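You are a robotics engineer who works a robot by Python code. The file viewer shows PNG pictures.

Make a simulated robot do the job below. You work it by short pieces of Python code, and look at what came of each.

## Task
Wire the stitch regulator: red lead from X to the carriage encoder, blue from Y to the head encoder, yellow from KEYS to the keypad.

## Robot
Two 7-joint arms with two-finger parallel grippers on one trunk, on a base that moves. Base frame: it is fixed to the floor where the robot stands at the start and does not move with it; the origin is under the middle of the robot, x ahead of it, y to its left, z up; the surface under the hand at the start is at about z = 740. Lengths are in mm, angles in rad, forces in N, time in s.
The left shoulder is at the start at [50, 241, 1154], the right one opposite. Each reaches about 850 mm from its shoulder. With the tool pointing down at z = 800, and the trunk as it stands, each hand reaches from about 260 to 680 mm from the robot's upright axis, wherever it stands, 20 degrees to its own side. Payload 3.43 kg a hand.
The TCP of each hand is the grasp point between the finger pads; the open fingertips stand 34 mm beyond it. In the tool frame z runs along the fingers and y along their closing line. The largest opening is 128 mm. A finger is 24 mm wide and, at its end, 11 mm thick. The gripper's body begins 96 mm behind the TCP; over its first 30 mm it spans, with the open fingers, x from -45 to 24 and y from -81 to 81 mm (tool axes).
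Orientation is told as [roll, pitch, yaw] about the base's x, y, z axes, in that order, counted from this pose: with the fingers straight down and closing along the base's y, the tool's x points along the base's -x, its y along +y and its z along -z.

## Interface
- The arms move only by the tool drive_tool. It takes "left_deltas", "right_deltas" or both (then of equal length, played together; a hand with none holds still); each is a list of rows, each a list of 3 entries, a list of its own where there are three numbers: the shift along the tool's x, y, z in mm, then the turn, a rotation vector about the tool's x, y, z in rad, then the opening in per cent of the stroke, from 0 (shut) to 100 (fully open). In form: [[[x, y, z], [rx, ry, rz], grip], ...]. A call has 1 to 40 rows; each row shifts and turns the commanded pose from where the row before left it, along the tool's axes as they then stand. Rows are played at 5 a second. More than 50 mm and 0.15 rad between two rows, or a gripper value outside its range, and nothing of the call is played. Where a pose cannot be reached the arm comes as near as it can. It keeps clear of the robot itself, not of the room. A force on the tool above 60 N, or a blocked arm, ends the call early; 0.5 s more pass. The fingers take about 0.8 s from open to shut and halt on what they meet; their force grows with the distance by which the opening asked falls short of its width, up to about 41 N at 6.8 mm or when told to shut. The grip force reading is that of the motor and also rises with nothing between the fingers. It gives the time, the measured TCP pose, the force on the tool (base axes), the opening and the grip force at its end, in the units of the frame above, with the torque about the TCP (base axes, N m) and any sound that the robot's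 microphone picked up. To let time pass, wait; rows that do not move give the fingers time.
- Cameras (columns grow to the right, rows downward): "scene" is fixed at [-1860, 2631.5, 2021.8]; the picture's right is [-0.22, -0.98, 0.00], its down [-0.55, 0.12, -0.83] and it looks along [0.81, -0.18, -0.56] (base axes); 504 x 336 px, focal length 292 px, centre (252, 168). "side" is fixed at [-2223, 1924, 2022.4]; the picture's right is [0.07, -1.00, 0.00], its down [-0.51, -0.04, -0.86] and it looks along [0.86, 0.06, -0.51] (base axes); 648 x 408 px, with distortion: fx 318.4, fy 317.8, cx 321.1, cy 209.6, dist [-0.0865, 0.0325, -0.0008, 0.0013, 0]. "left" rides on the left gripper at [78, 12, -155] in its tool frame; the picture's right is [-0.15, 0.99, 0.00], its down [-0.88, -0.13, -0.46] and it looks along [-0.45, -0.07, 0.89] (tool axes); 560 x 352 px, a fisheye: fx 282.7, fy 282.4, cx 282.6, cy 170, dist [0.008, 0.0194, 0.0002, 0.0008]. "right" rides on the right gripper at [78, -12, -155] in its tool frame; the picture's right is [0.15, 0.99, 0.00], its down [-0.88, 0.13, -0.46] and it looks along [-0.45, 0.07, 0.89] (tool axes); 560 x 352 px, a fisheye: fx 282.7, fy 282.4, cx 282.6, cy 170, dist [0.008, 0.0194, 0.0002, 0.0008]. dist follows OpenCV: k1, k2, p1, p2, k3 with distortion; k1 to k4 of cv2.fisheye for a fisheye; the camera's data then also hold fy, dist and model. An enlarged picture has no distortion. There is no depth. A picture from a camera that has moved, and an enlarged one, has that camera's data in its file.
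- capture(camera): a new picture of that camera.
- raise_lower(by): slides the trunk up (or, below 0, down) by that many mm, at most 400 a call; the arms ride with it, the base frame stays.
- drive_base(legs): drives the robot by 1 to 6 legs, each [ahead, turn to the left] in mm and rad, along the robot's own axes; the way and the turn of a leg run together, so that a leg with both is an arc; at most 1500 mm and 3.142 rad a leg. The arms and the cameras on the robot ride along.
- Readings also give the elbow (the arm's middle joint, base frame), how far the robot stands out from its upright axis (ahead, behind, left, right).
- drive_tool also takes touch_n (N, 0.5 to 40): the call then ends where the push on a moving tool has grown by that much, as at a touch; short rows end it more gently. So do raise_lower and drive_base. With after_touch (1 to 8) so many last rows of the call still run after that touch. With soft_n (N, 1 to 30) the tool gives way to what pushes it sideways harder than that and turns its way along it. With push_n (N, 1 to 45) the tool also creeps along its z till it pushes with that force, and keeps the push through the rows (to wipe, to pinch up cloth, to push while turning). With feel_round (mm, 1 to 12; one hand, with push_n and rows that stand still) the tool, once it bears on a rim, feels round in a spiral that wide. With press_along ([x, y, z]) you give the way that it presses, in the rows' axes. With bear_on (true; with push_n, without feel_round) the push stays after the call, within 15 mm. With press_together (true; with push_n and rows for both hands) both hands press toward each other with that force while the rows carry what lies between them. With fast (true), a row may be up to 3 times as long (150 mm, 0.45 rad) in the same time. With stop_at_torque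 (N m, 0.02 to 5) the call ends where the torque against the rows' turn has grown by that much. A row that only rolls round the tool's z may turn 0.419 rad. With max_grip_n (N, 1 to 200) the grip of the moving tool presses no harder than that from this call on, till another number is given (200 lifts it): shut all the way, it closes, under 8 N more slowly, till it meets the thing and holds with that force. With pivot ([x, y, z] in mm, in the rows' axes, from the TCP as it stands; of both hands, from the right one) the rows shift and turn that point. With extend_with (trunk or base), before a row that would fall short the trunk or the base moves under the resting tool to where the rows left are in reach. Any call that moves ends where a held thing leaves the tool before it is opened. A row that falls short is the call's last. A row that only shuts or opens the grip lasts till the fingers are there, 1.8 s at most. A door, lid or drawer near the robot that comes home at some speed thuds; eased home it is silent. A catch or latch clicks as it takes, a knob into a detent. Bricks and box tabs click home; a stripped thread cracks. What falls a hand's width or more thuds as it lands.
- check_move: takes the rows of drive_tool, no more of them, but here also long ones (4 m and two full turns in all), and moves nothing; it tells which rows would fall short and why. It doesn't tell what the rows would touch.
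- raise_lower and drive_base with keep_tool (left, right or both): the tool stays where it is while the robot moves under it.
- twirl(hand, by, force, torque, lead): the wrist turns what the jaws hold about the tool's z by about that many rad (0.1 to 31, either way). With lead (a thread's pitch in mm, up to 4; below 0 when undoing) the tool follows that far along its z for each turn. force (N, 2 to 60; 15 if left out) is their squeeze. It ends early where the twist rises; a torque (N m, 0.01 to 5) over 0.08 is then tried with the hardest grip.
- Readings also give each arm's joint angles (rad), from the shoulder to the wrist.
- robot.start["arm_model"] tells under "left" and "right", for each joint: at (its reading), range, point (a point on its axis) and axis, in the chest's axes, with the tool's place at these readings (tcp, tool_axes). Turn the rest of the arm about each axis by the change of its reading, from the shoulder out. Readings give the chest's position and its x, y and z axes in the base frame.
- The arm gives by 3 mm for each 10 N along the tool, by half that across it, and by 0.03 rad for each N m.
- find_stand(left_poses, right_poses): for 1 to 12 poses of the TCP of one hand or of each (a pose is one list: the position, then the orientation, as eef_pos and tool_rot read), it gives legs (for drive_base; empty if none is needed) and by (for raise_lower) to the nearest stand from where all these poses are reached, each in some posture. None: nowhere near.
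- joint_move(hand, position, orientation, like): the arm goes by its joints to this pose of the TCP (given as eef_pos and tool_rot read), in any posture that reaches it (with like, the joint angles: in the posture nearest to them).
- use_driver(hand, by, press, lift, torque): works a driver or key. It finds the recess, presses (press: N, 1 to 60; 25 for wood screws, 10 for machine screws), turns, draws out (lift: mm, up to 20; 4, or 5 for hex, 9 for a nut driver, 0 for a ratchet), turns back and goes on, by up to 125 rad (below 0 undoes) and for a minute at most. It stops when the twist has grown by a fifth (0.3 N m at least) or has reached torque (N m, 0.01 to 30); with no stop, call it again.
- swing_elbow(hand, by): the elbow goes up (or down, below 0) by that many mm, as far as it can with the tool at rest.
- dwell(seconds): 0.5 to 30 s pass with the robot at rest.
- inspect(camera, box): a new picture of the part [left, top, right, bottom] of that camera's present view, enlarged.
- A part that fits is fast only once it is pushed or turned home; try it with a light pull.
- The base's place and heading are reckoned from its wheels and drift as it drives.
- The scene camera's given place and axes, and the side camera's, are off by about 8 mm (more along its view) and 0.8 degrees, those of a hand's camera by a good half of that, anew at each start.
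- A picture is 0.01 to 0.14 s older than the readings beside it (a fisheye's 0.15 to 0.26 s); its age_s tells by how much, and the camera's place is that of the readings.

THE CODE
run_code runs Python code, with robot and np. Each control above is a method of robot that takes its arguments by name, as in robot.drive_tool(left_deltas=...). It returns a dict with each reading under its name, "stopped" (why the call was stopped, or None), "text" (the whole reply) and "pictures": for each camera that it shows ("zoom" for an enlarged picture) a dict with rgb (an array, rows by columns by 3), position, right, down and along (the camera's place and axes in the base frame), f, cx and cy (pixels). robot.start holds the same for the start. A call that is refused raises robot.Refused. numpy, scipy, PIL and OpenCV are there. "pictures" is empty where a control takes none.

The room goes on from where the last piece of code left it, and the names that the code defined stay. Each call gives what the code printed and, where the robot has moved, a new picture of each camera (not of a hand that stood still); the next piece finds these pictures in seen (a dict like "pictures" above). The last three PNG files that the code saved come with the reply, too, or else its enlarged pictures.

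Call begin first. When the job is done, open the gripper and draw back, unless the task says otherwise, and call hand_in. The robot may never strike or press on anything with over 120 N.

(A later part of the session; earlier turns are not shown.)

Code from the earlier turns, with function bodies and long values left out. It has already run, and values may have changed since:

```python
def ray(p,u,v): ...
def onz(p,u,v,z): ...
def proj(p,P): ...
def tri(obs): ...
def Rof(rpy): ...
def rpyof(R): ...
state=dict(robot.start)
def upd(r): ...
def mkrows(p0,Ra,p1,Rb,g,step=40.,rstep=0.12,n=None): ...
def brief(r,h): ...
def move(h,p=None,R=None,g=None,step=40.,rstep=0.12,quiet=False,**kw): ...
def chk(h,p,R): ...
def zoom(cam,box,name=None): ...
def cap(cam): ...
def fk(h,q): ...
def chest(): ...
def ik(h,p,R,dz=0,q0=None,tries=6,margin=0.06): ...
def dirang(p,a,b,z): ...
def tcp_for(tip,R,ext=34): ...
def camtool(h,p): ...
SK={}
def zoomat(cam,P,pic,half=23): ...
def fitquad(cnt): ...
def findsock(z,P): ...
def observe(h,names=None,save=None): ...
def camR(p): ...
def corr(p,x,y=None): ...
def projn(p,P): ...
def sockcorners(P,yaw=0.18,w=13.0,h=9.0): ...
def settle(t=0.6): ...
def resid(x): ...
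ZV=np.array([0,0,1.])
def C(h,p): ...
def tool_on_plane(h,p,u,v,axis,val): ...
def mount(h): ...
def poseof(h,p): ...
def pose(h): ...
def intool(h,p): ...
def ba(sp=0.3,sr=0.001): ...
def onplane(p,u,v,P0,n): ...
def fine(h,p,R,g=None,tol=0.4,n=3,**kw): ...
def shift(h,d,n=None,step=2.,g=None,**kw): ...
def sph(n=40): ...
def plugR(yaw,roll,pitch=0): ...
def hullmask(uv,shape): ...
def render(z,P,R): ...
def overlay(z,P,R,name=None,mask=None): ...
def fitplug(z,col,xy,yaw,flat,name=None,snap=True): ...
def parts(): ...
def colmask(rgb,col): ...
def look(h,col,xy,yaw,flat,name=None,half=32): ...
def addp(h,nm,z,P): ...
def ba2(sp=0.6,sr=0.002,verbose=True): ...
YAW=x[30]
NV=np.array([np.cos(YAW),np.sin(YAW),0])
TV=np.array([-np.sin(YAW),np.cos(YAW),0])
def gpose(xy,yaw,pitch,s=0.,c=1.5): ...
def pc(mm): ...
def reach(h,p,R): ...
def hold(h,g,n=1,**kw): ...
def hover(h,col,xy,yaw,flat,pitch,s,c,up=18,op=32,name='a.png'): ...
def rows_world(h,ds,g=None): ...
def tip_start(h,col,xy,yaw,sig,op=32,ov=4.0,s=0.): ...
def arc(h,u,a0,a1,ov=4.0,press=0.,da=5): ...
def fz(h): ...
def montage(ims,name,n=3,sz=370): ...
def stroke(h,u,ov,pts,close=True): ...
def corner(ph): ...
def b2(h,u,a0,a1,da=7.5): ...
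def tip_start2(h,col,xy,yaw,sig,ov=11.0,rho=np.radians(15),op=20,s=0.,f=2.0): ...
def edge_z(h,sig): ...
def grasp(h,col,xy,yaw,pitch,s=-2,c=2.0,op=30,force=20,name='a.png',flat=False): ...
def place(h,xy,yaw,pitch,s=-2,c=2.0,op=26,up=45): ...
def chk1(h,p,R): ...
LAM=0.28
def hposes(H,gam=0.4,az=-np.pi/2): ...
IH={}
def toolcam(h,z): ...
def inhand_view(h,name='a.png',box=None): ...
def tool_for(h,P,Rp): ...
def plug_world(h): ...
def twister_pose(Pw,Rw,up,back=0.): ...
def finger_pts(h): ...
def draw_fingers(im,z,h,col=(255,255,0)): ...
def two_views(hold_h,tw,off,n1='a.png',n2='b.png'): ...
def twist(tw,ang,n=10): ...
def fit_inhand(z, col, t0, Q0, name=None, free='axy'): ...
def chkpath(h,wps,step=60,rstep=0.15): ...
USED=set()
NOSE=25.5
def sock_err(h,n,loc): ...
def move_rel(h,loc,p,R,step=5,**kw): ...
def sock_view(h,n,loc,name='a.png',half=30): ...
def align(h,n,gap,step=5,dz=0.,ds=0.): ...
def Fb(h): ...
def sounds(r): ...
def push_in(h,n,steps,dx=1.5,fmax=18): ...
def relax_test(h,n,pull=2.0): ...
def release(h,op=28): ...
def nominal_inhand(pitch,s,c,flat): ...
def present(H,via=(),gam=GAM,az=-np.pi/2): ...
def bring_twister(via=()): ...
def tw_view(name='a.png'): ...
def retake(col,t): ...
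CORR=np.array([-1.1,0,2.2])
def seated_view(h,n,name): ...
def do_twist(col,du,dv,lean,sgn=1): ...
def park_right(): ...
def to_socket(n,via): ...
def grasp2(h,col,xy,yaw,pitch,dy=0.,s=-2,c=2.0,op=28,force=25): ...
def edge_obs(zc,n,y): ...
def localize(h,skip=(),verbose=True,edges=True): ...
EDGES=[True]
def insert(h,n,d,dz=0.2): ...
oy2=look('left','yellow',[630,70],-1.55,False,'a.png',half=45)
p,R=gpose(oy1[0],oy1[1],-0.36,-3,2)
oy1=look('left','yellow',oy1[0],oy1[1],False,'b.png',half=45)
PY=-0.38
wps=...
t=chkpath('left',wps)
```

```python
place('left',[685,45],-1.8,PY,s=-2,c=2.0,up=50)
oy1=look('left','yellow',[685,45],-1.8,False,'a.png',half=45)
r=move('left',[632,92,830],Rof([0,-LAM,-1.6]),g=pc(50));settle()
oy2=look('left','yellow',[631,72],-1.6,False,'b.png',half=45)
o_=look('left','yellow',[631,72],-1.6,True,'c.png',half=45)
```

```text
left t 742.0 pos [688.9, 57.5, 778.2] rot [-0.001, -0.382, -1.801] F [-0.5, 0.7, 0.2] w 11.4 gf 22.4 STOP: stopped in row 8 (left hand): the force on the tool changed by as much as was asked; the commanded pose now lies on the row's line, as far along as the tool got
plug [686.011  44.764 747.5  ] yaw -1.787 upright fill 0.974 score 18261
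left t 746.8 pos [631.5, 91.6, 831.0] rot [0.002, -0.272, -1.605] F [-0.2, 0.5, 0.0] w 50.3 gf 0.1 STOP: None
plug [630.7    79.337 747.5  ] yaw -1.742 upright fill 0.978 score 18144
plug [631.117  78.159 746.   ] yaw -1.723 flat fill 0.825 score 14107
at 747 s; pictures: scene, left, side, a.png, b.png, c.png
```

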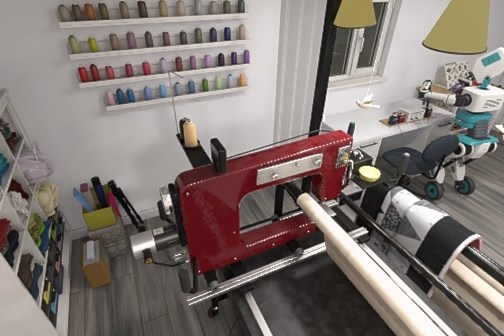

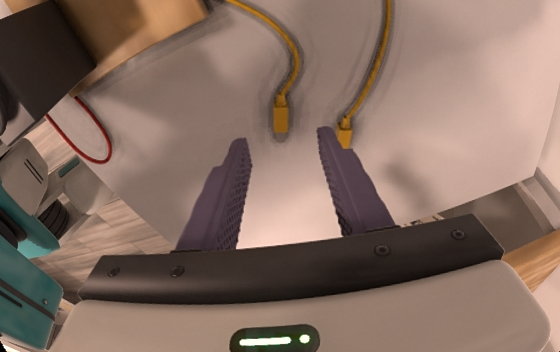

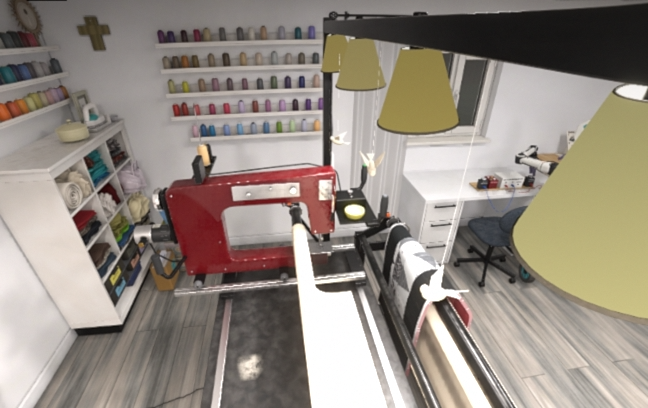

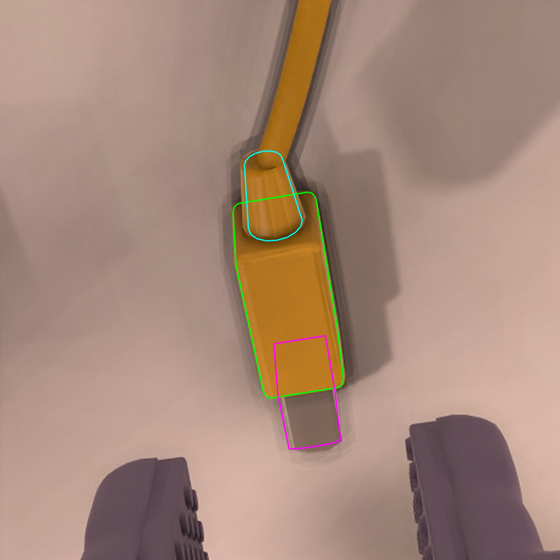

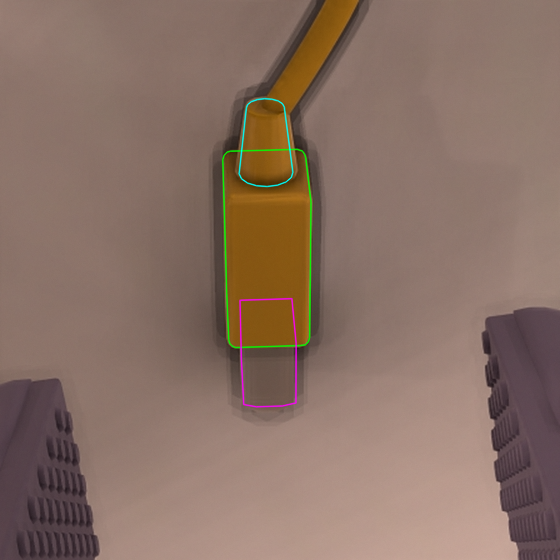

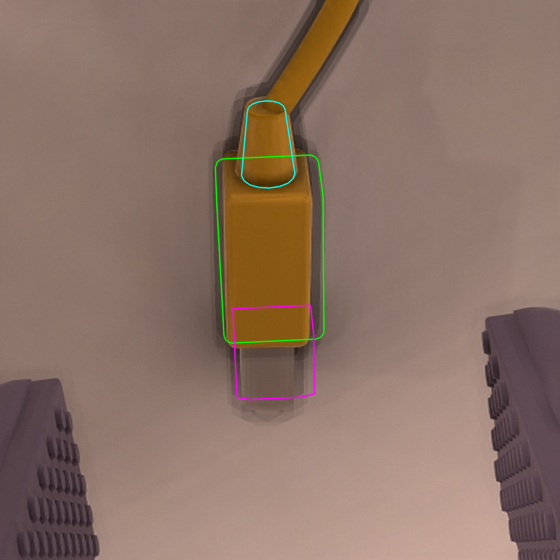

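```python
o=grasp2('left','yellow',oy2[0],oy2[1],-LAM,s=-3)
assert 10.5<state['left_gripper_width']<12.5
shift('left',[0,0,35],step=10);settle()
z=inhand_view('left','b.png')
r=move('right',[520,-130,1030],Rof([0,1.1,-1.57]))
r=move('left',*tool_for('left',[540,30,800],plugR(-1.75,np.pi/2)),step=15)
r=upd(robot.drive_base(legs=[[-88,0]],keep_tool='left'));print(r['stopped'],r['robot x, y, heading'],r['left_eef_pos'],r['left_elbow']);settle()
H=np.array([480,80,930.])
present(H)
z=bring_twister()
Pw,Rw=plug_world('left');P,R=pose('right');print('plug in right tool',R.T@(Pw-P))
```

```text
plug [630.056  79.54  747.5  ] yaw -1.756 upright fill 0.978 score 21732
left t 750.8 pos [632.1, 90.0, 776.5] rot [0.003, -0.282, -1.754] F [-0.2, 0.3, -0.4] w 28.6 gf 0.1 STOP: None
left t 752.2 pos [632.1, 89.9, 776.5] rot [0.003, -0.282, -1.754] F [0.0, 0.9, 0.9] w 11.6 gf 24.3 STOP: None
right t 754.9 pos [520.4, -130.2, 1028.5] rot [-0.001, 1.104, -1.565] F [0.0, 0.4, 0.5] w 40.0 gf 0.1 STOP: None
left t 756.9 pos [542.1, 42.6, 829.5] rot [0.002, -0.274, -1.753] F [-0.4, -0.3, 0.2] w 11.5 gf 24.3 STOP: None
None [2.9, 2.5, 0.001] [541.3, 42.3, 828.6] [347.8, 328.4, 1029.6]
left t 762.0 pos [480.5, 103.2, 952.5] rot [-0.001, -0.678, -1.572] F [0.4, -0.2, -0.8] w 11.5 gf 24.5 STOP: None
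right t 764.0 pos [480.9, -39.0, 979.7] rot [-0.008, 1.171, -1.577] F [-0.8, -0.1, 0.0] w 20.0 gf 0.0 STOP: None
right t 765.0 pos [480.4, 14.3, 956.4] rot [-0.007, 1.17, -1.579] F [0.2, -0.3, -0.3] w 20.0 gf 0.0 STOP: None
right t 767.3 pos [479.7, 34.0, 949.3] rot [-0.007, 1.171, -1.579] F [0.2, 0.1, 0.0] w 20.0 gf 0.1 STOP: None
plug in right tool [ 1.234  1.277 50.242]
at 768 s; pictures: scene, right, left, side, b.png, a.png
```

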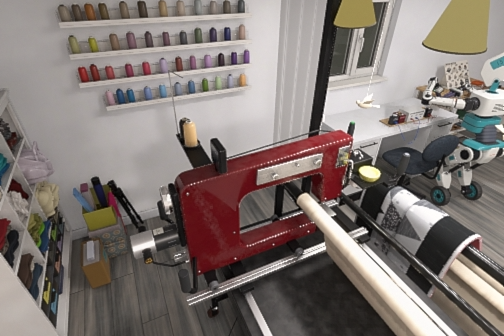

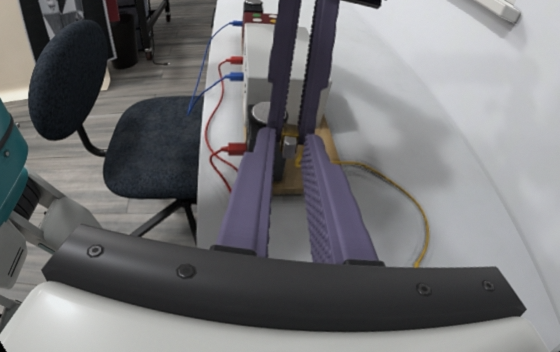

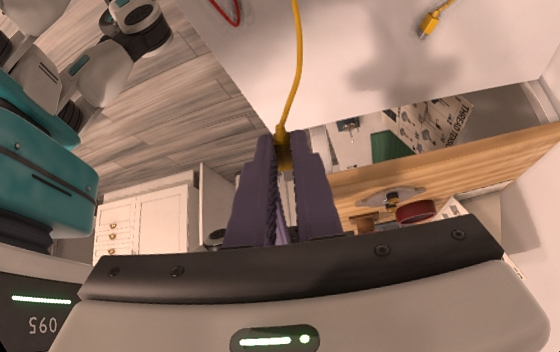

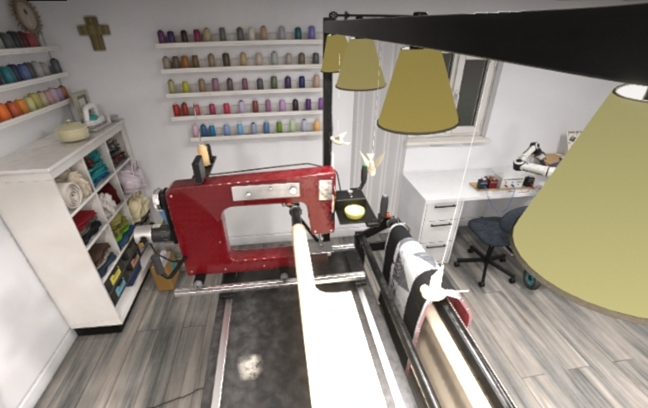

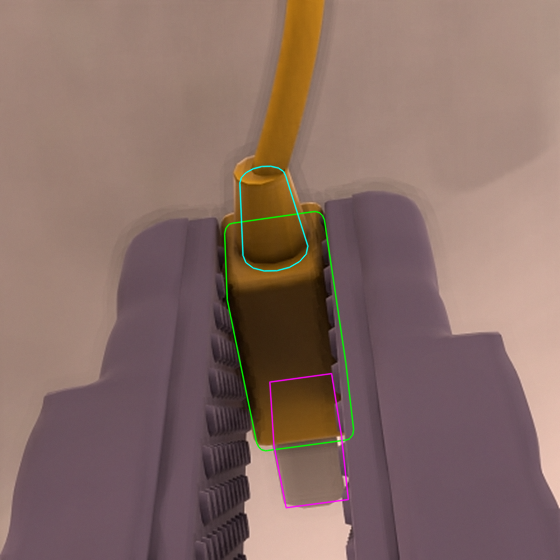

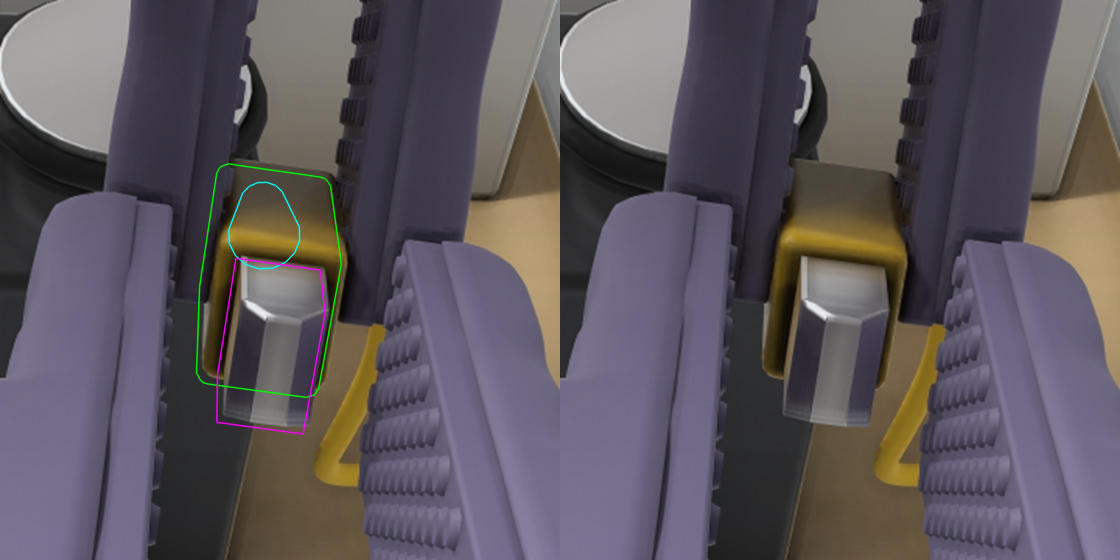

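```python
IH['left']=(IH['left'][0]+[0.6,0,0.3],IH['left'][1])
t,Q,v=do_twist('yellow',5,-4,-LAM)
assert abs(v[0])<4 and abs(v[1])<5
zi,z2=retake('yellow',t)
```

```text
None
left [0.08, 0.38, -0.09] 11.5 24.1
right [-0.11, 0.35, -0.25] 6.9 28.4
right t 775.4 pos [479.9, 36.0, 949.2] rot [-1.175, 0.0, 3.139] F [-0.1, 0.0, 0.2] w 6.9 gf 30.0 STOP: None
in-hand shift along 1.31 side -1.58 yaw -0.012 fill 0.957
None
in-hand shift along -1.03 side 0.81 yaw -0.009 fill 0.957
left [0.06, 0.04, -0.36] 13.7 40.8
right [0.06, -0.2, 0.0] 6.9 29.8
at 784 s; pictures: scene, right, left, side, a.png, b.png, c.png
```

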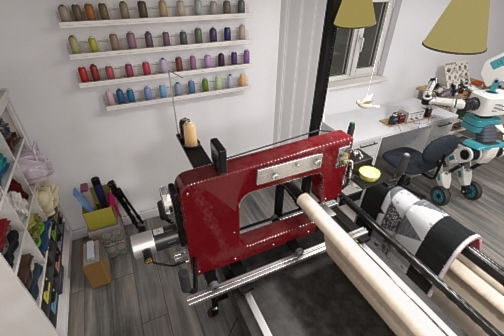

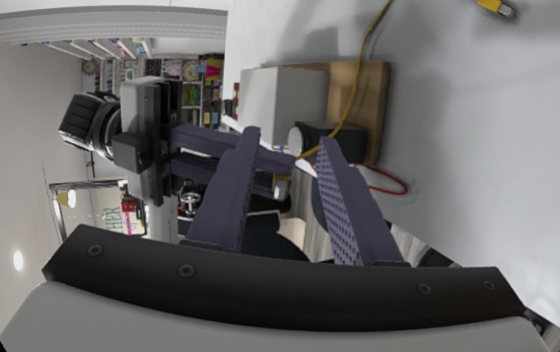

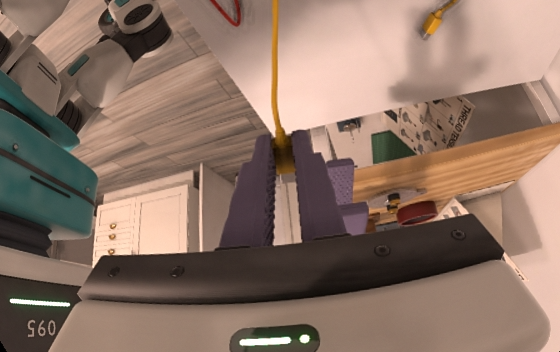

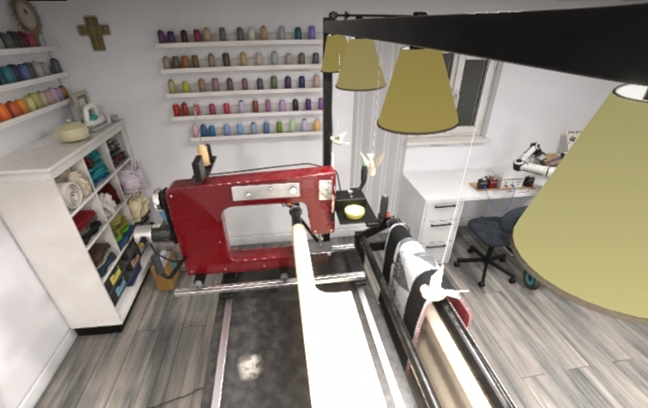

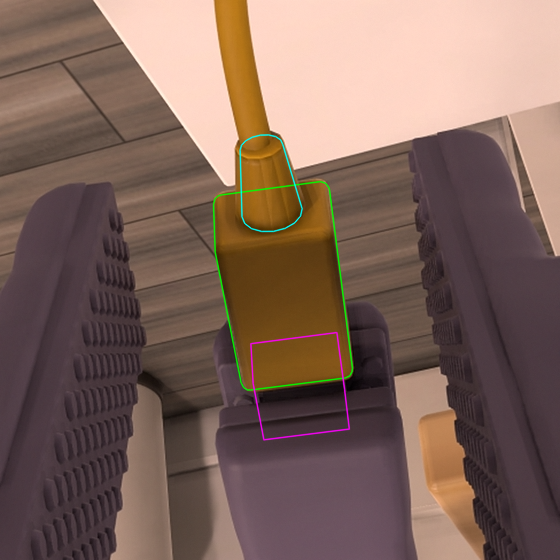

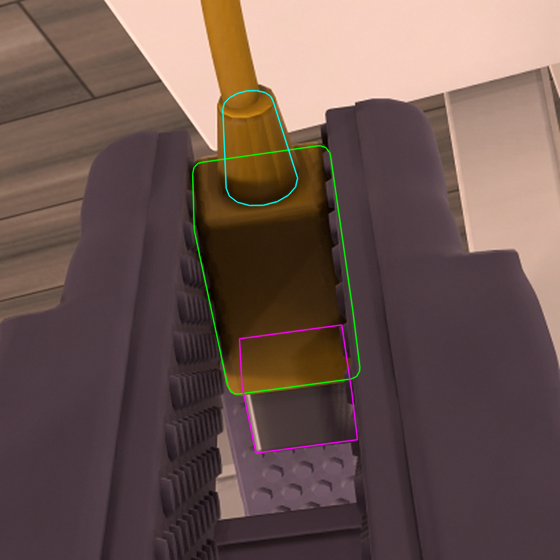

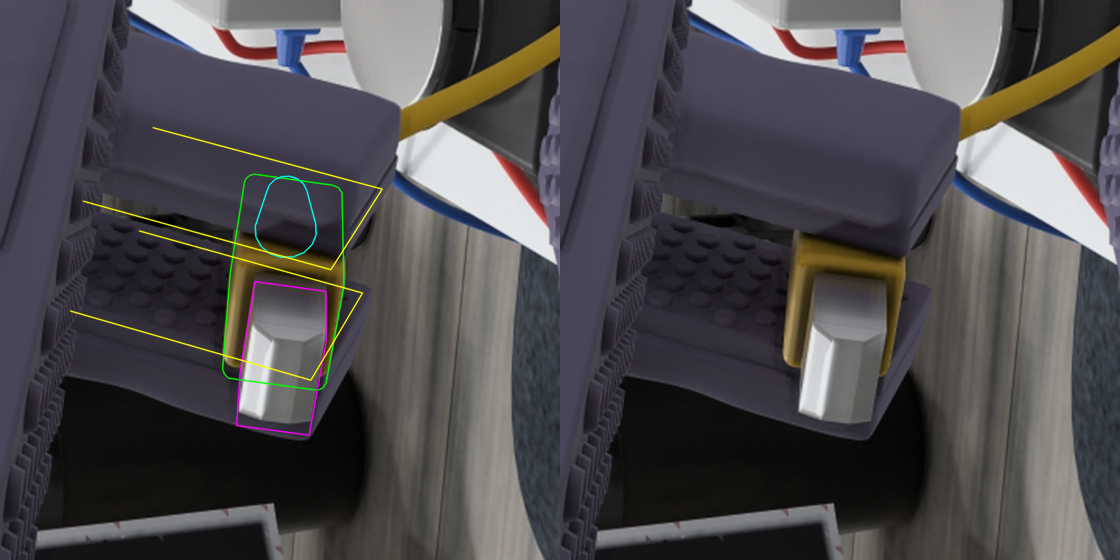

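```python
IH['left']=(IH['left'][0]+CORR*0.4,IH['left'][1])
P,R=pose('right')
r=move('right',P-R[:,2]*100+[0,0,10],R)
r=move('right',[440,-170,1000],Rof([0,0.5,-1.57]))
ok=to_socket('KEYS',[tool_for('left',[460,40,870],plugR(-1.0,0)),tool_for('left',[405,60,835],plugR(0.1,0)),tool_for('left',[375,200,835],plugR(YAW,0))])
zz=zoom('right',[150,0,460,200],'b.png')
zz=zoom('side',[470,155,560,210],'c.png')
```

```text
right t 784.9 pos [524.1, -75.6, 1006.5] rot [-1.176, 0.004, 3.14] F [1.3, -0.2, -0.3] w 40.0 gf 0.0 STOP: None
right t 788.2 pos [439.9, -170.1, 999.9] rot [0.001, 0.498, -1.57] F [0.1, 0.1, -0.8] w 40.0 gf 0.2 STOP: None
every row is in reach
left t 790.0 pos [454.8, 49.3, 894.5] rot [0.004, -0.277, -1.001] F [-0.5, 0.0, -0.4] w 13.7 gf 40.5 STOP: None
left t 792.5 pos [391.7, 59.7, 860.9] rot [0.004, -0.279, 0.099] F [0.3, -0.5, -0.7] w 13.9 gf 41.1 STOP: None
left t 795.0 pos [361.6, 200.1, 859.7] rot [-0.004, -0.281, 0.175] F [-0.1, 0.5, 0.0] w 13.8 gf 40.9 STOP: None
left t 796.9 pos [349.1, 307.4, 858.1] rot [-0.005, -0.282, 0.183] F [-0.9, 1.0, 0.3] w 13.8 gf 40.7 STOP: None
at 798 s; pictures: scene, right, left, side, b.png, c.png
```

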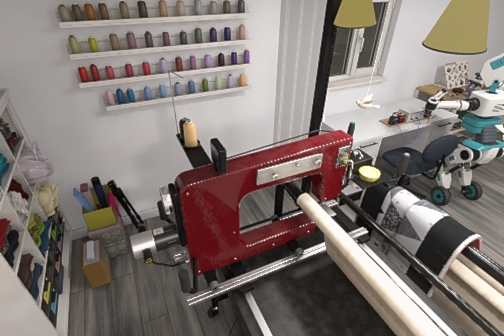

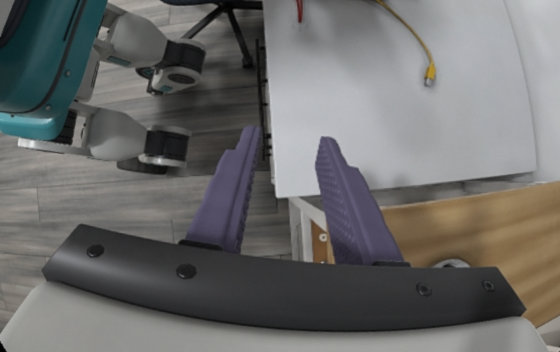

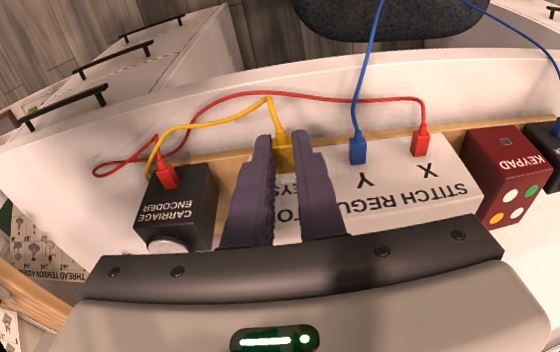

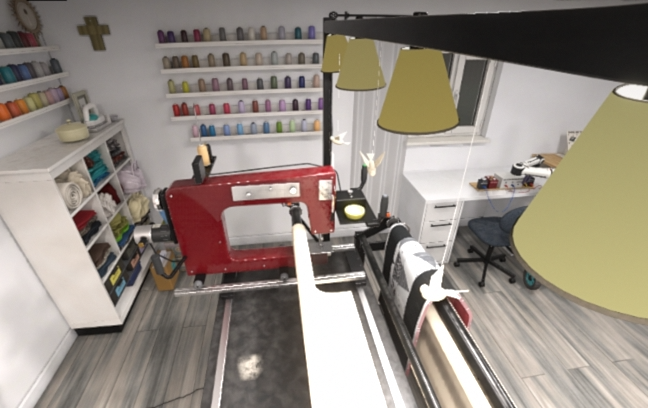

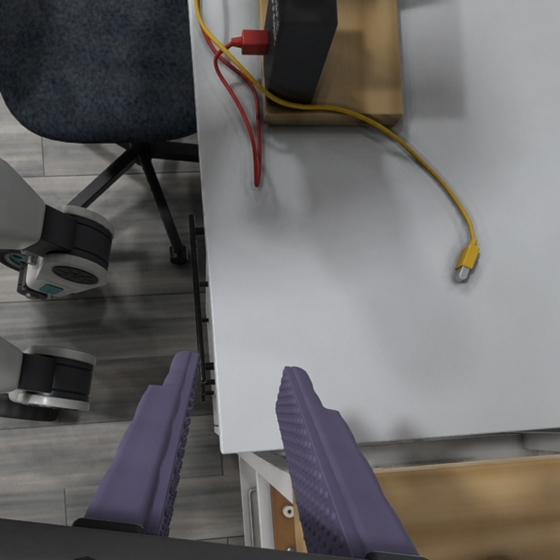

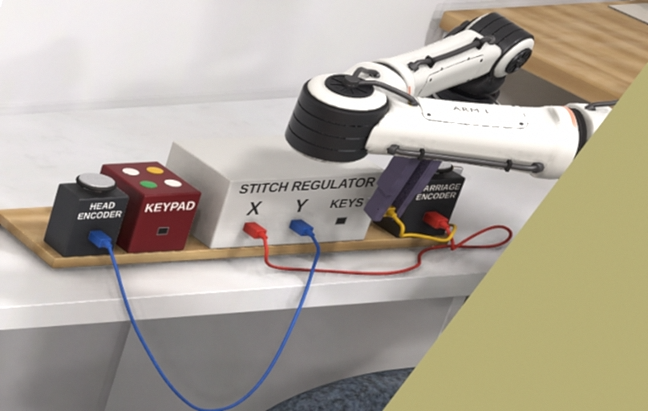

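```python
EDGES[0]=False;YPR=np.zeros(6)
ys=[]
for dd in (TV*38,TV*8+ZV*-6,TV*-6+NV*5):
    shift('left',dd,step=10);settle();loc=localize('left');ys.append(np.r_[loc[0]-pose('left')[0],loc[2][3:]])
YPR=np.r_[np.mean(ys,0)[:3],0,0,0];print(YPR)
p,R=tool_for('left',SK['KEYS']-NV*(NOSE+22)+ZV*36,plugR(YAW,0));move_rel('left',loc,p,R,step=10)
loc,d=align('left','KEYS',10,dz=0.2)
EDGES[0]=True
loc,d=align('left','KEYS',5,dz=0.2)
z=sock_view('left','KEYS',loc)
```

```text
loc ['keypad'] res [0.3] dP [ 1.164 -0.706 -0.197] drot [-0.436 -0.38  -0.795]
loc ['keypad'] res [0.5] dP [ 0.042 -0.783 -2.81 ] drot [-1.008  0.451 -0.442]
loc ['keypad'] res [0.4] dP [-0.203 -0.068 -0.937] drot [-0.57   0.317  0.004]
[ 0.334 -0.519 -1.315  0.     0.     0.   ]
loc ['keypad'] res [0.2] dP [-0.037  0.281 -0.843] drot [ 0.582 -0.011  0.495]
tip: gap 22.21 side 0.61 up 34.91 rot(roll,pitch,yaw) mrad [4.989 1.008 2.186]
loc ['keypad'] res [0.9] dP [ 0.505 -0.134 -1.447] drot [ 0.126  0.028 -0.16 ]
tip: gap 9.32 side -0.82 up 0.99 rot(roll,pitch,yaw) mrad [ 2.463 -0.619  3.564]
edge res [-0.3  0.1  0.1  0.4 -0.3 -0.4  0.1  0.1  0.1]
loc ['keypad'] res [0.2] dP [ 0.583  0.206 -1.799] drot [ 0.717  0.19  -0.465]
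tip: gap 9.19 side -0.49 up 0.64 rot(roll,pitch,yaw) mrad [ 3.072 -0.567  3.259]
edge res [ 0.2  0.2  0.6 -0.4 -0.4  0.   0.   0.   0.1]
loc ['keypad'] res [0.3] dP [ 0.372 -1.795  0.028] drot [-1.879 -0.537  1.432]
tip: gap 4.89 side -0.12 up 0.30 rot(roll,pitch,yaw) mrad [-4.165  3.254 -4.427]
at 807 s; pictures: scene, left, side, a.png
```

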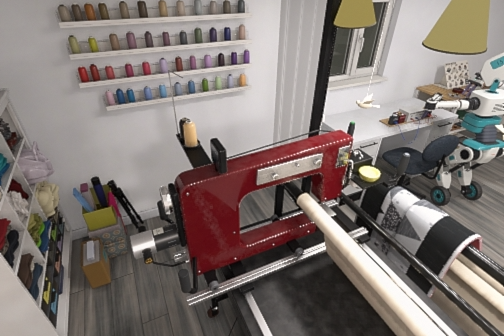

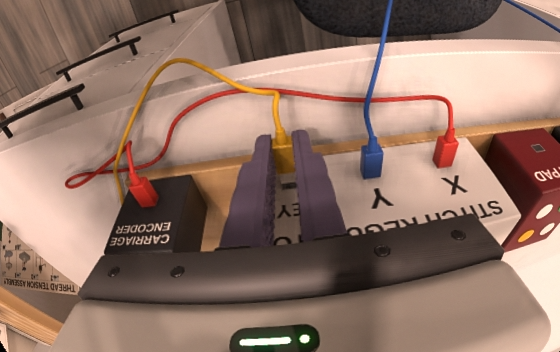

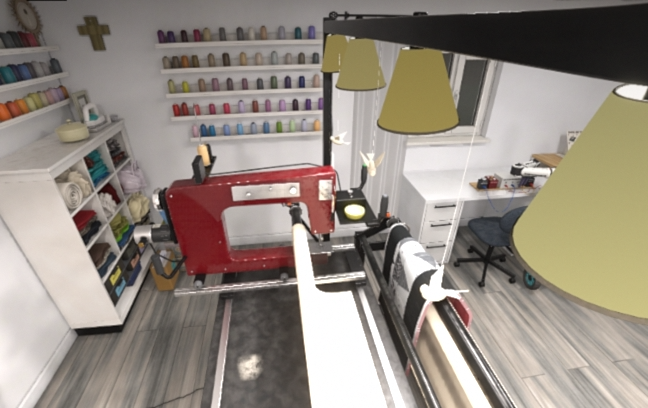

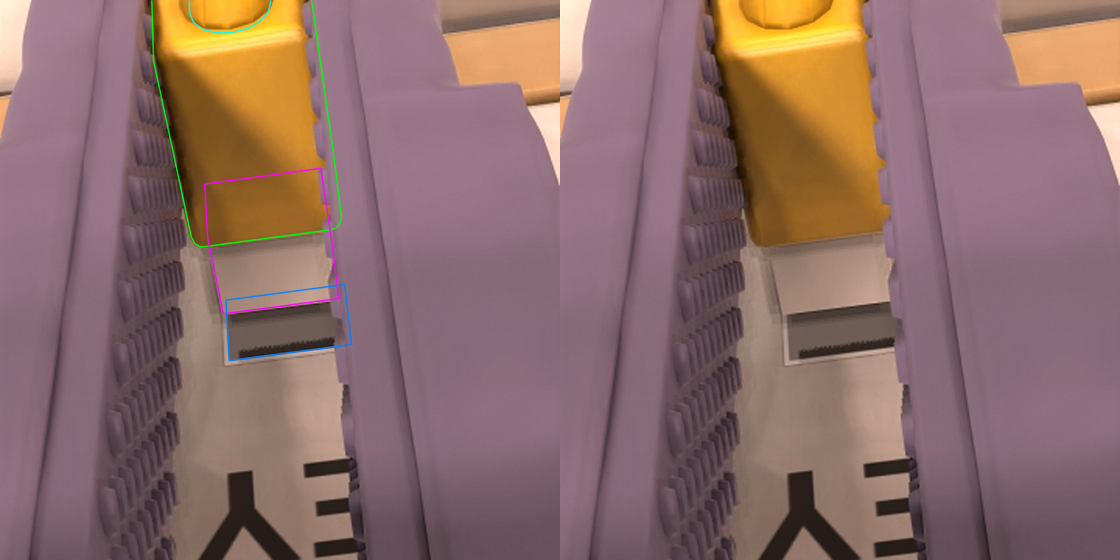

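```python
loc,snap=insert('left','KEYS',d);print('snap',snap)
z=sock_view('left','KEYS',loc,'b.png')
if snap:
    relax_test('left','KEYS');release('left');USED.add('KEYS');seated_view('left','KEYS','a.png')
EDGES[0]=True
zz=zoom('right',[150,0,460,200],'c.png')
```

```text
tip: gap 2.80 side 0.64 up -0.38 rot(roll,pitch,yaw) mrad [-2.318  4.282 -5.251]
0 F [ 0.1  0.  -0.4] None []
tip: gap -1.26 side 0.41 up -0.00 rot(roll,pitch,yaw) mrad [-5.253  4.022 -6.318]
1 F [-0.1  0.2  0.1] None []
tip: gap -3.13 side 0.37 up -0.04 rot(roll,pitch,yaw) mrad [-4.085 11.995 -5.422]
2 F [-2.6  0.2  0.5] None []
tip: gap -4.95 side 0.91 up -0.97 rot(roll,pitch,yaw) mrad [-1.844 13.989 -3.035]
0 F [-3.7  1.7  0. ] None []
tip: gap -6.30 side 1.73 up -0.45 rot(roll,pitch,yaw) mrad [-2.545 14.564 -6.447]
1 F [-3.7  0.8  0.5] None []
tip: gap -6.84 side 1.69 up -0.43 rot(roll,pitch,yaw) mrad [-2.977 12.536 -7.348]
2 F [-4.3  0.5  0.2] None []
tip: gap -8.76 side 0.01 up -0.97 rot(roll,pitch,yaw) mrad [-4.467 15.553 -8.009]
3 F [-6.9  0.  -0.2] None []
tip: gap -8.80 side -0.75 up -1.33 rot(roll,pitch,yaw) mrad [-1.91  18.37  -6.381]
4 F [-8.8  0.4  0. ] None []
tip: gap -9.03 side -0.79 up -1.30 rot(roll,pitch,yaw) mrad [-1.824 19.43  -6.273]
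5 F [-9.4  0.6 -0.3] None []
tip: gap -10.88 side 0.62 up -1.00 rot(roll,pitch,yaw) mrad [-5.082 15.143 -7.635]
6 F [-7.6 -0.1  0.2] None []
tip: gap -12.65 side 0.26 up -1.26 rot(roll,pitch,yaw) mrad [-4.346 16.111 -6.468]
7 F [-8.   0.5  0. ] None ['heard: snap']
tip: gap -13.40 side -1.24 up -1.53 rot(roll,pitch,yaw) mrad [-4.311 16.573 -4.708]
8 F [-8.6  0.6  0.3] None []
tip: gap -13.36 side -0.82 up -0.18 rot(roll,pitch,yaw) mrad [-4.485 21.538 -7.541]
9 F [-12.3   0.1  -0.2] None []
snap True
F [-9.8  1.2  0.2] []
F [-8.   0.1 -0.4] []
F [-4.3 -0.2 -0.2] []
F [-2.  -1.6 -0.2] []
F [ 1.5 -1.7 -0.4] []
F [ 1.8 -2.  -0.2] []
tip: gap -13.04 side 0.27 up -1.60 rot(roll,pitch,yaw) mrad [-6.326  6.051 -5.806]
F [ 1.9 -1.  -0.2]
tip: gap -13.01 side 0.20 up -1.60 rot(roll,pitch,yaw) mrad [-5.701  6.017 -5.61 ]
None
loc ['keypad'] res [0.2] dP [ 0.402  0.046 -0.63 ] drot [ 0.711 -0.212  0.101]
at 839 s; pictures: scene, left, side, b.png, a.png, c.png
```

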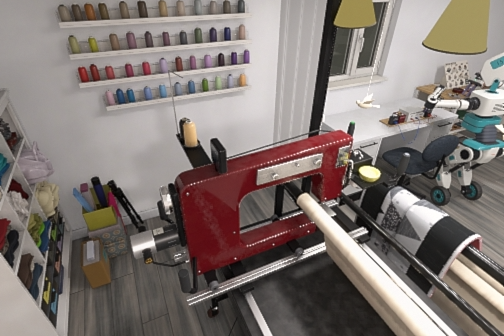

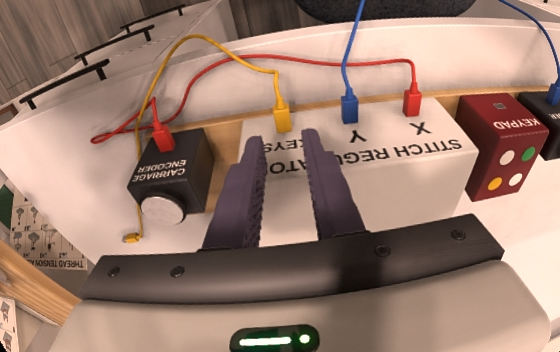

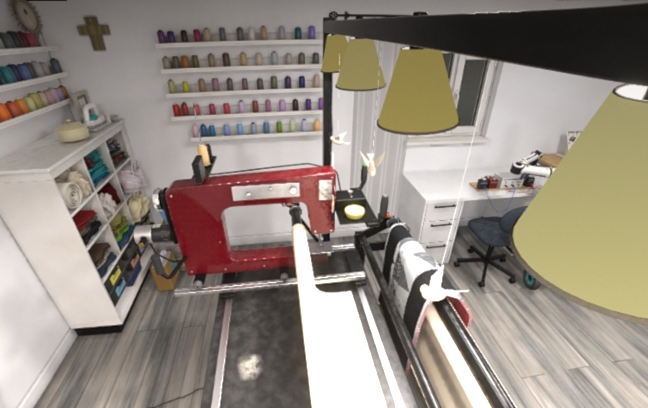

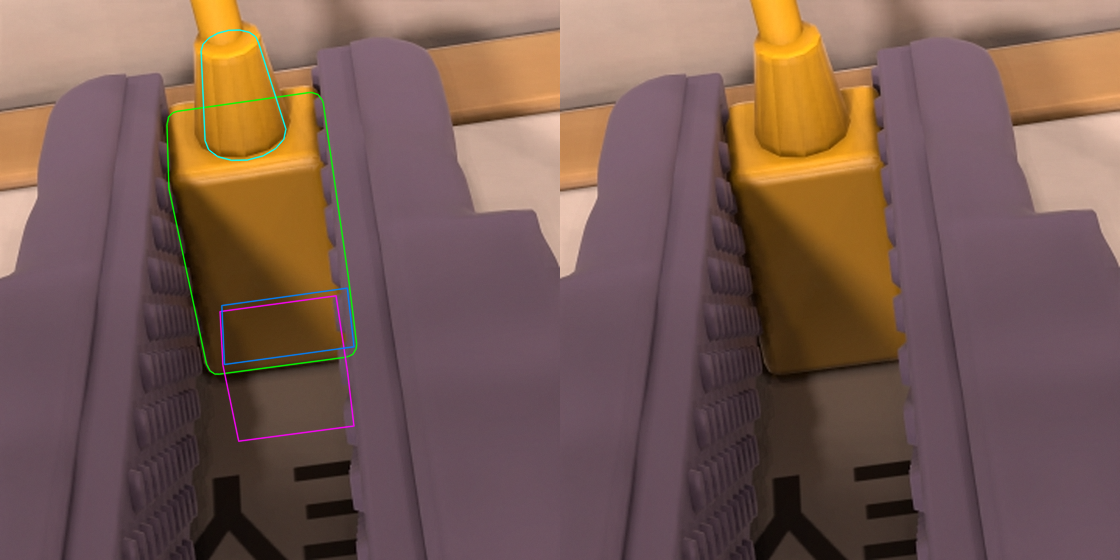

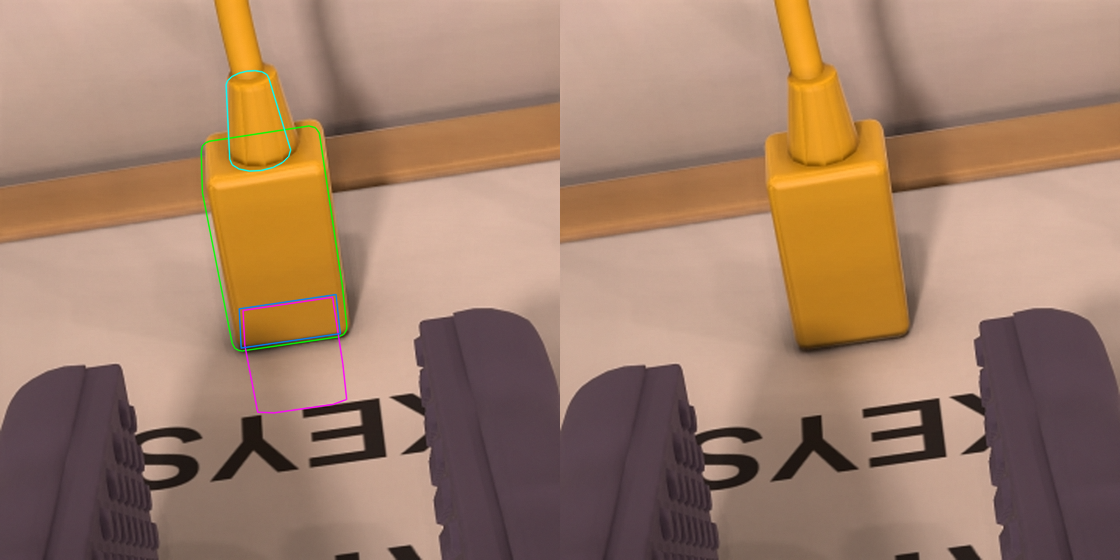

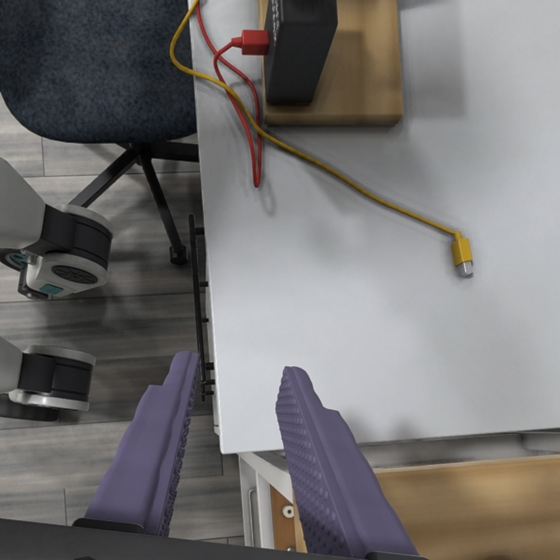

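```python
r=move('left',[360,320,950],Rof([0,-LAM,0.1]))
r=move('left',[470,130,940],Rof([0,-LAM,-1.2]),g=pc(50))
r=upd(robot.drive_base(legs=[[85,0]]));print(r['stopped'],r['robot x, y, heading'])
Rl=Rof([0,-LAM,-1.4]);print(reach('left',[685,62,830],Rl))
r=move('left',[685,62,830],Rl);settle()
o=look('left','yellow',[688,47],-1.4,False,'a.png',half=45)
o_=look('left','yellow',[688,47],-1.4,True,'b.png',half=45)
```

```text
left t 839.5 pos [358.8, 318.5, 950.4] rot [0.002, -0.282, 0.107] F [0.3, 0.5, -1.1] w 27.9 gf 0.0 STOP: None
left t 842.1 pos [469.0, 131.0, 939.1] rot [-0.001, -0.283, -1.203] F [0.1, -0.1, -0.8] w 49.8 gf 0.1 STOP: None
None [87.6, -0.9, 0.002]
True
left t 844.9 pos [682.6, 61.5, 829.5] rot [-0.002, -0.279, -1.399] F [-0.3, -0.1, 0.4] w 49.8 gf 0.0 STOP: None
plug [682.22   47.348 747.5  ] yaw -1.258 upright fill 0.944 score 17456
plug [681.734  45.68  746.   ] yaw -1.308 flat fill 0.820 score 13894
at 845 s; pictures: scene, right, left, side, a.png, b.png
```

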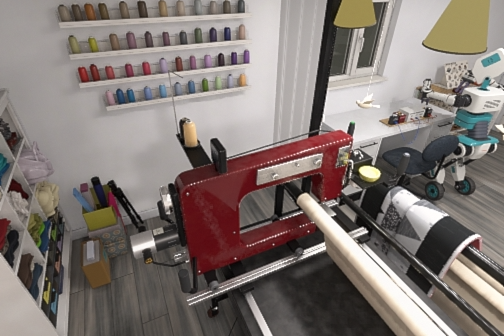

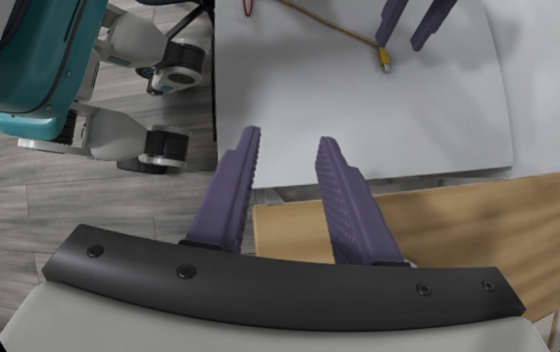

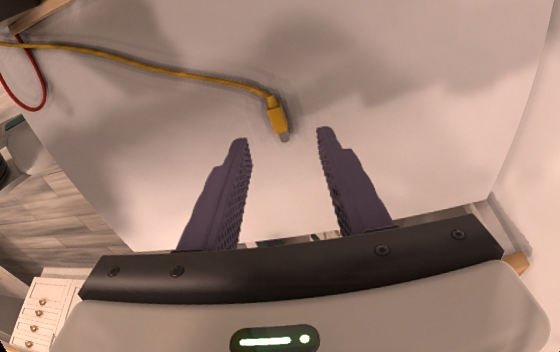

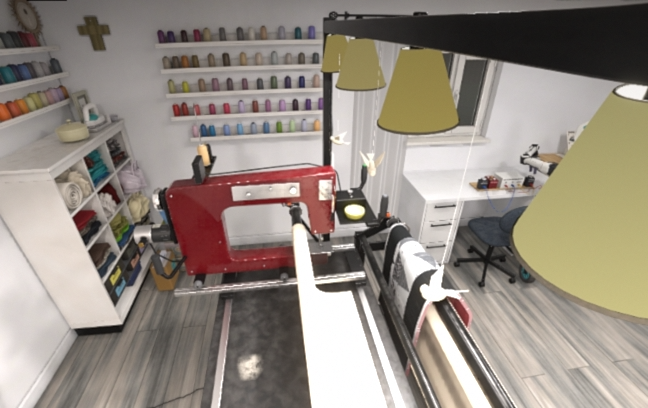

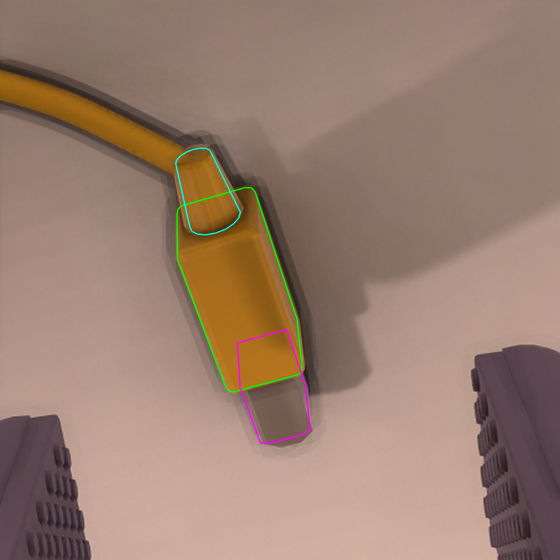

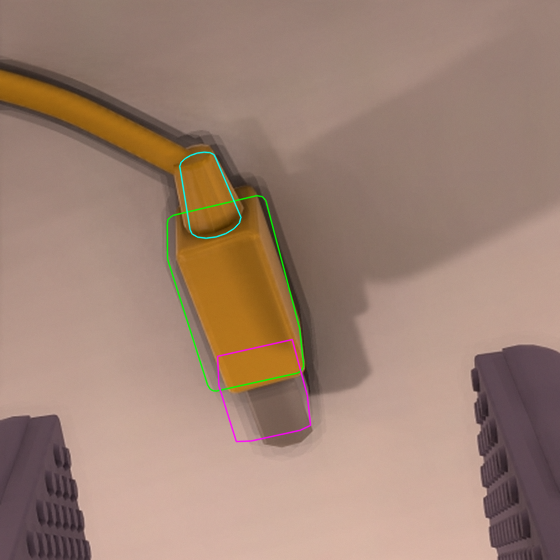

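```python
o=grasp2('left','yellow',o[0],o[1],-LAM,s=-3)
assert 10.5<state['left_gripper_width']<12.5
shift('left',[-15,0,35],step=10);settle()
z=inhand_view('left','b.png')
r=move('right',[520,-150,1030],Rof([0,1.1,-1.57]))
r=move('left',*tool_for('left',[550,50,890],plugR(-1.45,np.pi/2,-0.2)),step=15)
r=upd(robot.drive_base(legs=[[-88,0]],keep_tool='left'));print(r['stopped'],r['robot x, y, heading'],r['left_eef_pos'],r['left_elbow']);settle()
H=np.array([470,80,935.])
present(H)
z=bring_twister()
Pw,Rw=plug_world('left');P,R=pose('right');print('plug in right tool',R.T@(Pw-P))
```

```text
plug [682.857  46.591 747.5  ] yaw -1.259 upright fill 0.968 score 21763
left t 848.6 pos [678.4, 57.7, 776.1] rot [-0.004, -0.276, -1.254] F [-0.2, -0.1, 0.3] w 27.8 gf 0.1 STOP: None
left t 850.0 pos [678.4, 58.2, 776.0] rot [0.004, -0.281, -1.257] F [0.9, 0.2, -0.4] w 11.1 gf 23.6 STOP: None
right t 853.5 pos [518.9, -148.9, 1030.0] rot [-0.005, 1.106, -1.572] F [0.3, 0.2, 0.1] w 40.0 gf 0.1 STOP: None
left t 856.1 pos [547.9, 68.1, 915.7] rot [0.0, -0.477, -1.448] F [0.6, -0.7, -0.2] w 11.1 gf 23.4 STOP: None
None [-1.9, 1.0, 0.0] [546.3, 68.8, 915.3] [326.7, 377.9, 1037.0]
left t 860.7 pos [469.1, 102.1, 955.8] rot [0.001, -0.676, -1.574] F [0.1, 0.2, -0.6] w 11.0 gf 23.9 STOP: None
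right t 862.7 pos [467.5, -41.5, 985.4] rot [0.009, 1.173, -1.568] F [0.5, 0.4, -0.3] w 19.9 gf 0.0 STOP: None
right t 863.8 pos [468.2, 17.6, 958.2] rot [-0.014, 1.176, -1.588] F [0.0, 0.9, -0.6] w 19.9 gf 0.1 STOP: None
right t 865.9 pos [468.9, 30.6, 955.0] rot [-0.012, 1.176, -1.586] F [-0.8, 0.5, -0.3] w 19.9 gf 0.0 STOP: None
plug in right tool [ 0.767 -0.306 52.568]
at 866 s; pictures: scene, right, left, side, b.png, a.png
```

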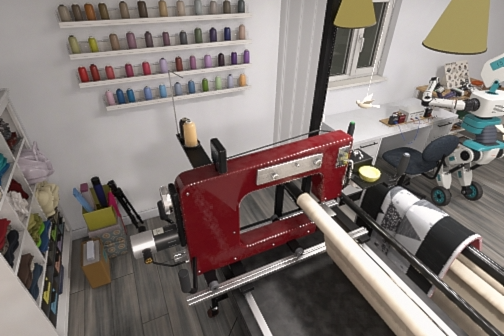

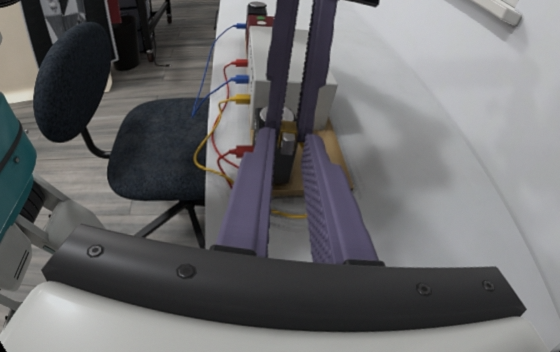

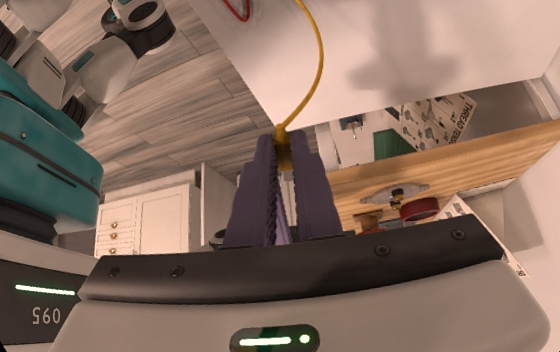

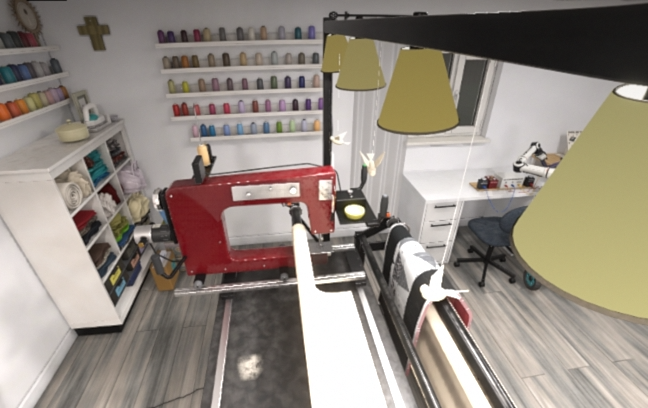

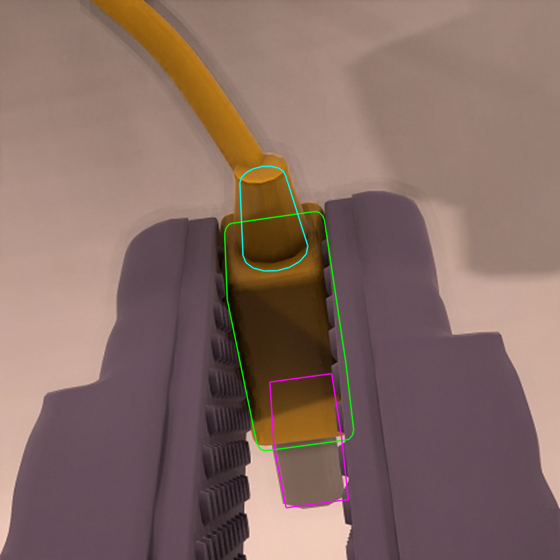

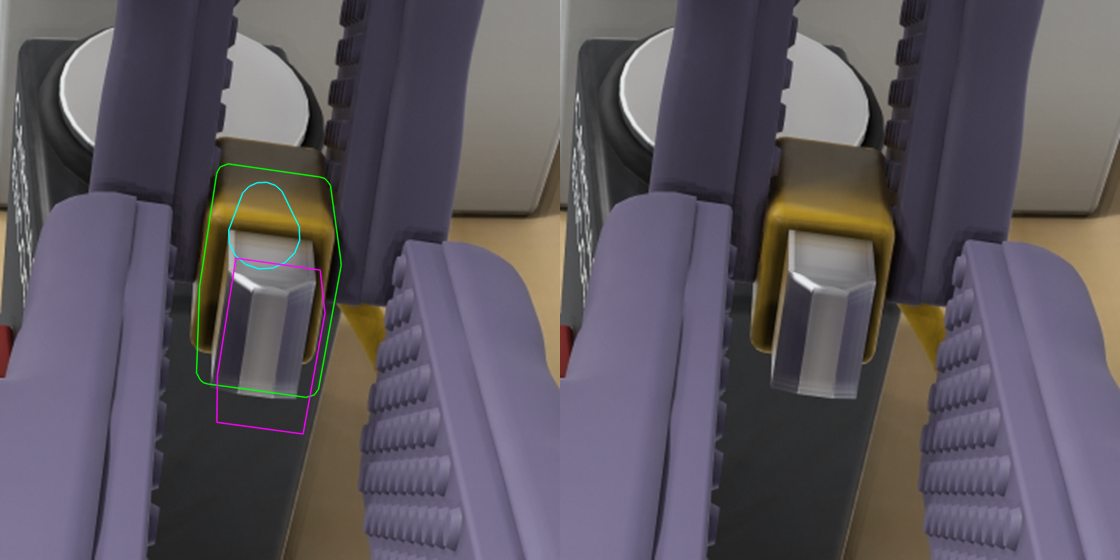

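```python
print(IH)
print(pose('left')); print(pose('right'))
```

```text
{'left': (array([-3.487,  0.   , 32.33 ]), array([[-0.961, -0.276, -0.   ],
       [ 0.   ,  0.   , -1.   ],
       [ 0.276, -0.961, -0.   ]]))}
(array([469.201, 102.792, 957.543]), array([[ 0.001,  1.   , -0.002],
       [ 0.779, -0.002, -0.627],
       [-0.627, -0.001, -0.779]]))
(array([469.421,  31.029, 954.126]), array([[ 0.006,  1.   ,  0.   ],
       [ 0.386, -0.003,  0.922],
       [ 0.922, -0.006, -0.386]]))
at 866 s; pictures: none, as the robot has not moved
```

```python
IH['left']=(IH['left'][0]+[0.6,0,0.3],IH['left'][1])
t,Q,v=do_twist('yellow',-7,-28,-LAM)
print(t,v)
```

```text
None
left [0.44, 0.12, -0.04] 11.0 23.5
right [-0.6, -0.21, -0.11] 7.0 29.4
right t 874.3 pos [468.9, 35.0, 954.4] rot [-1.178, -0.001, 3.142] F [-0.2, 0.9, 0.0] w 7.0 gf 28.8 STOP: None
in-hand shift along -0.35 side -0.36 yaw -0.008 fill 0.969
[-2.551 -0.358 32.534] [-0.349 -0.358 -0.167]
at 875 s; pictures: scene, right, left, side, a.png
```

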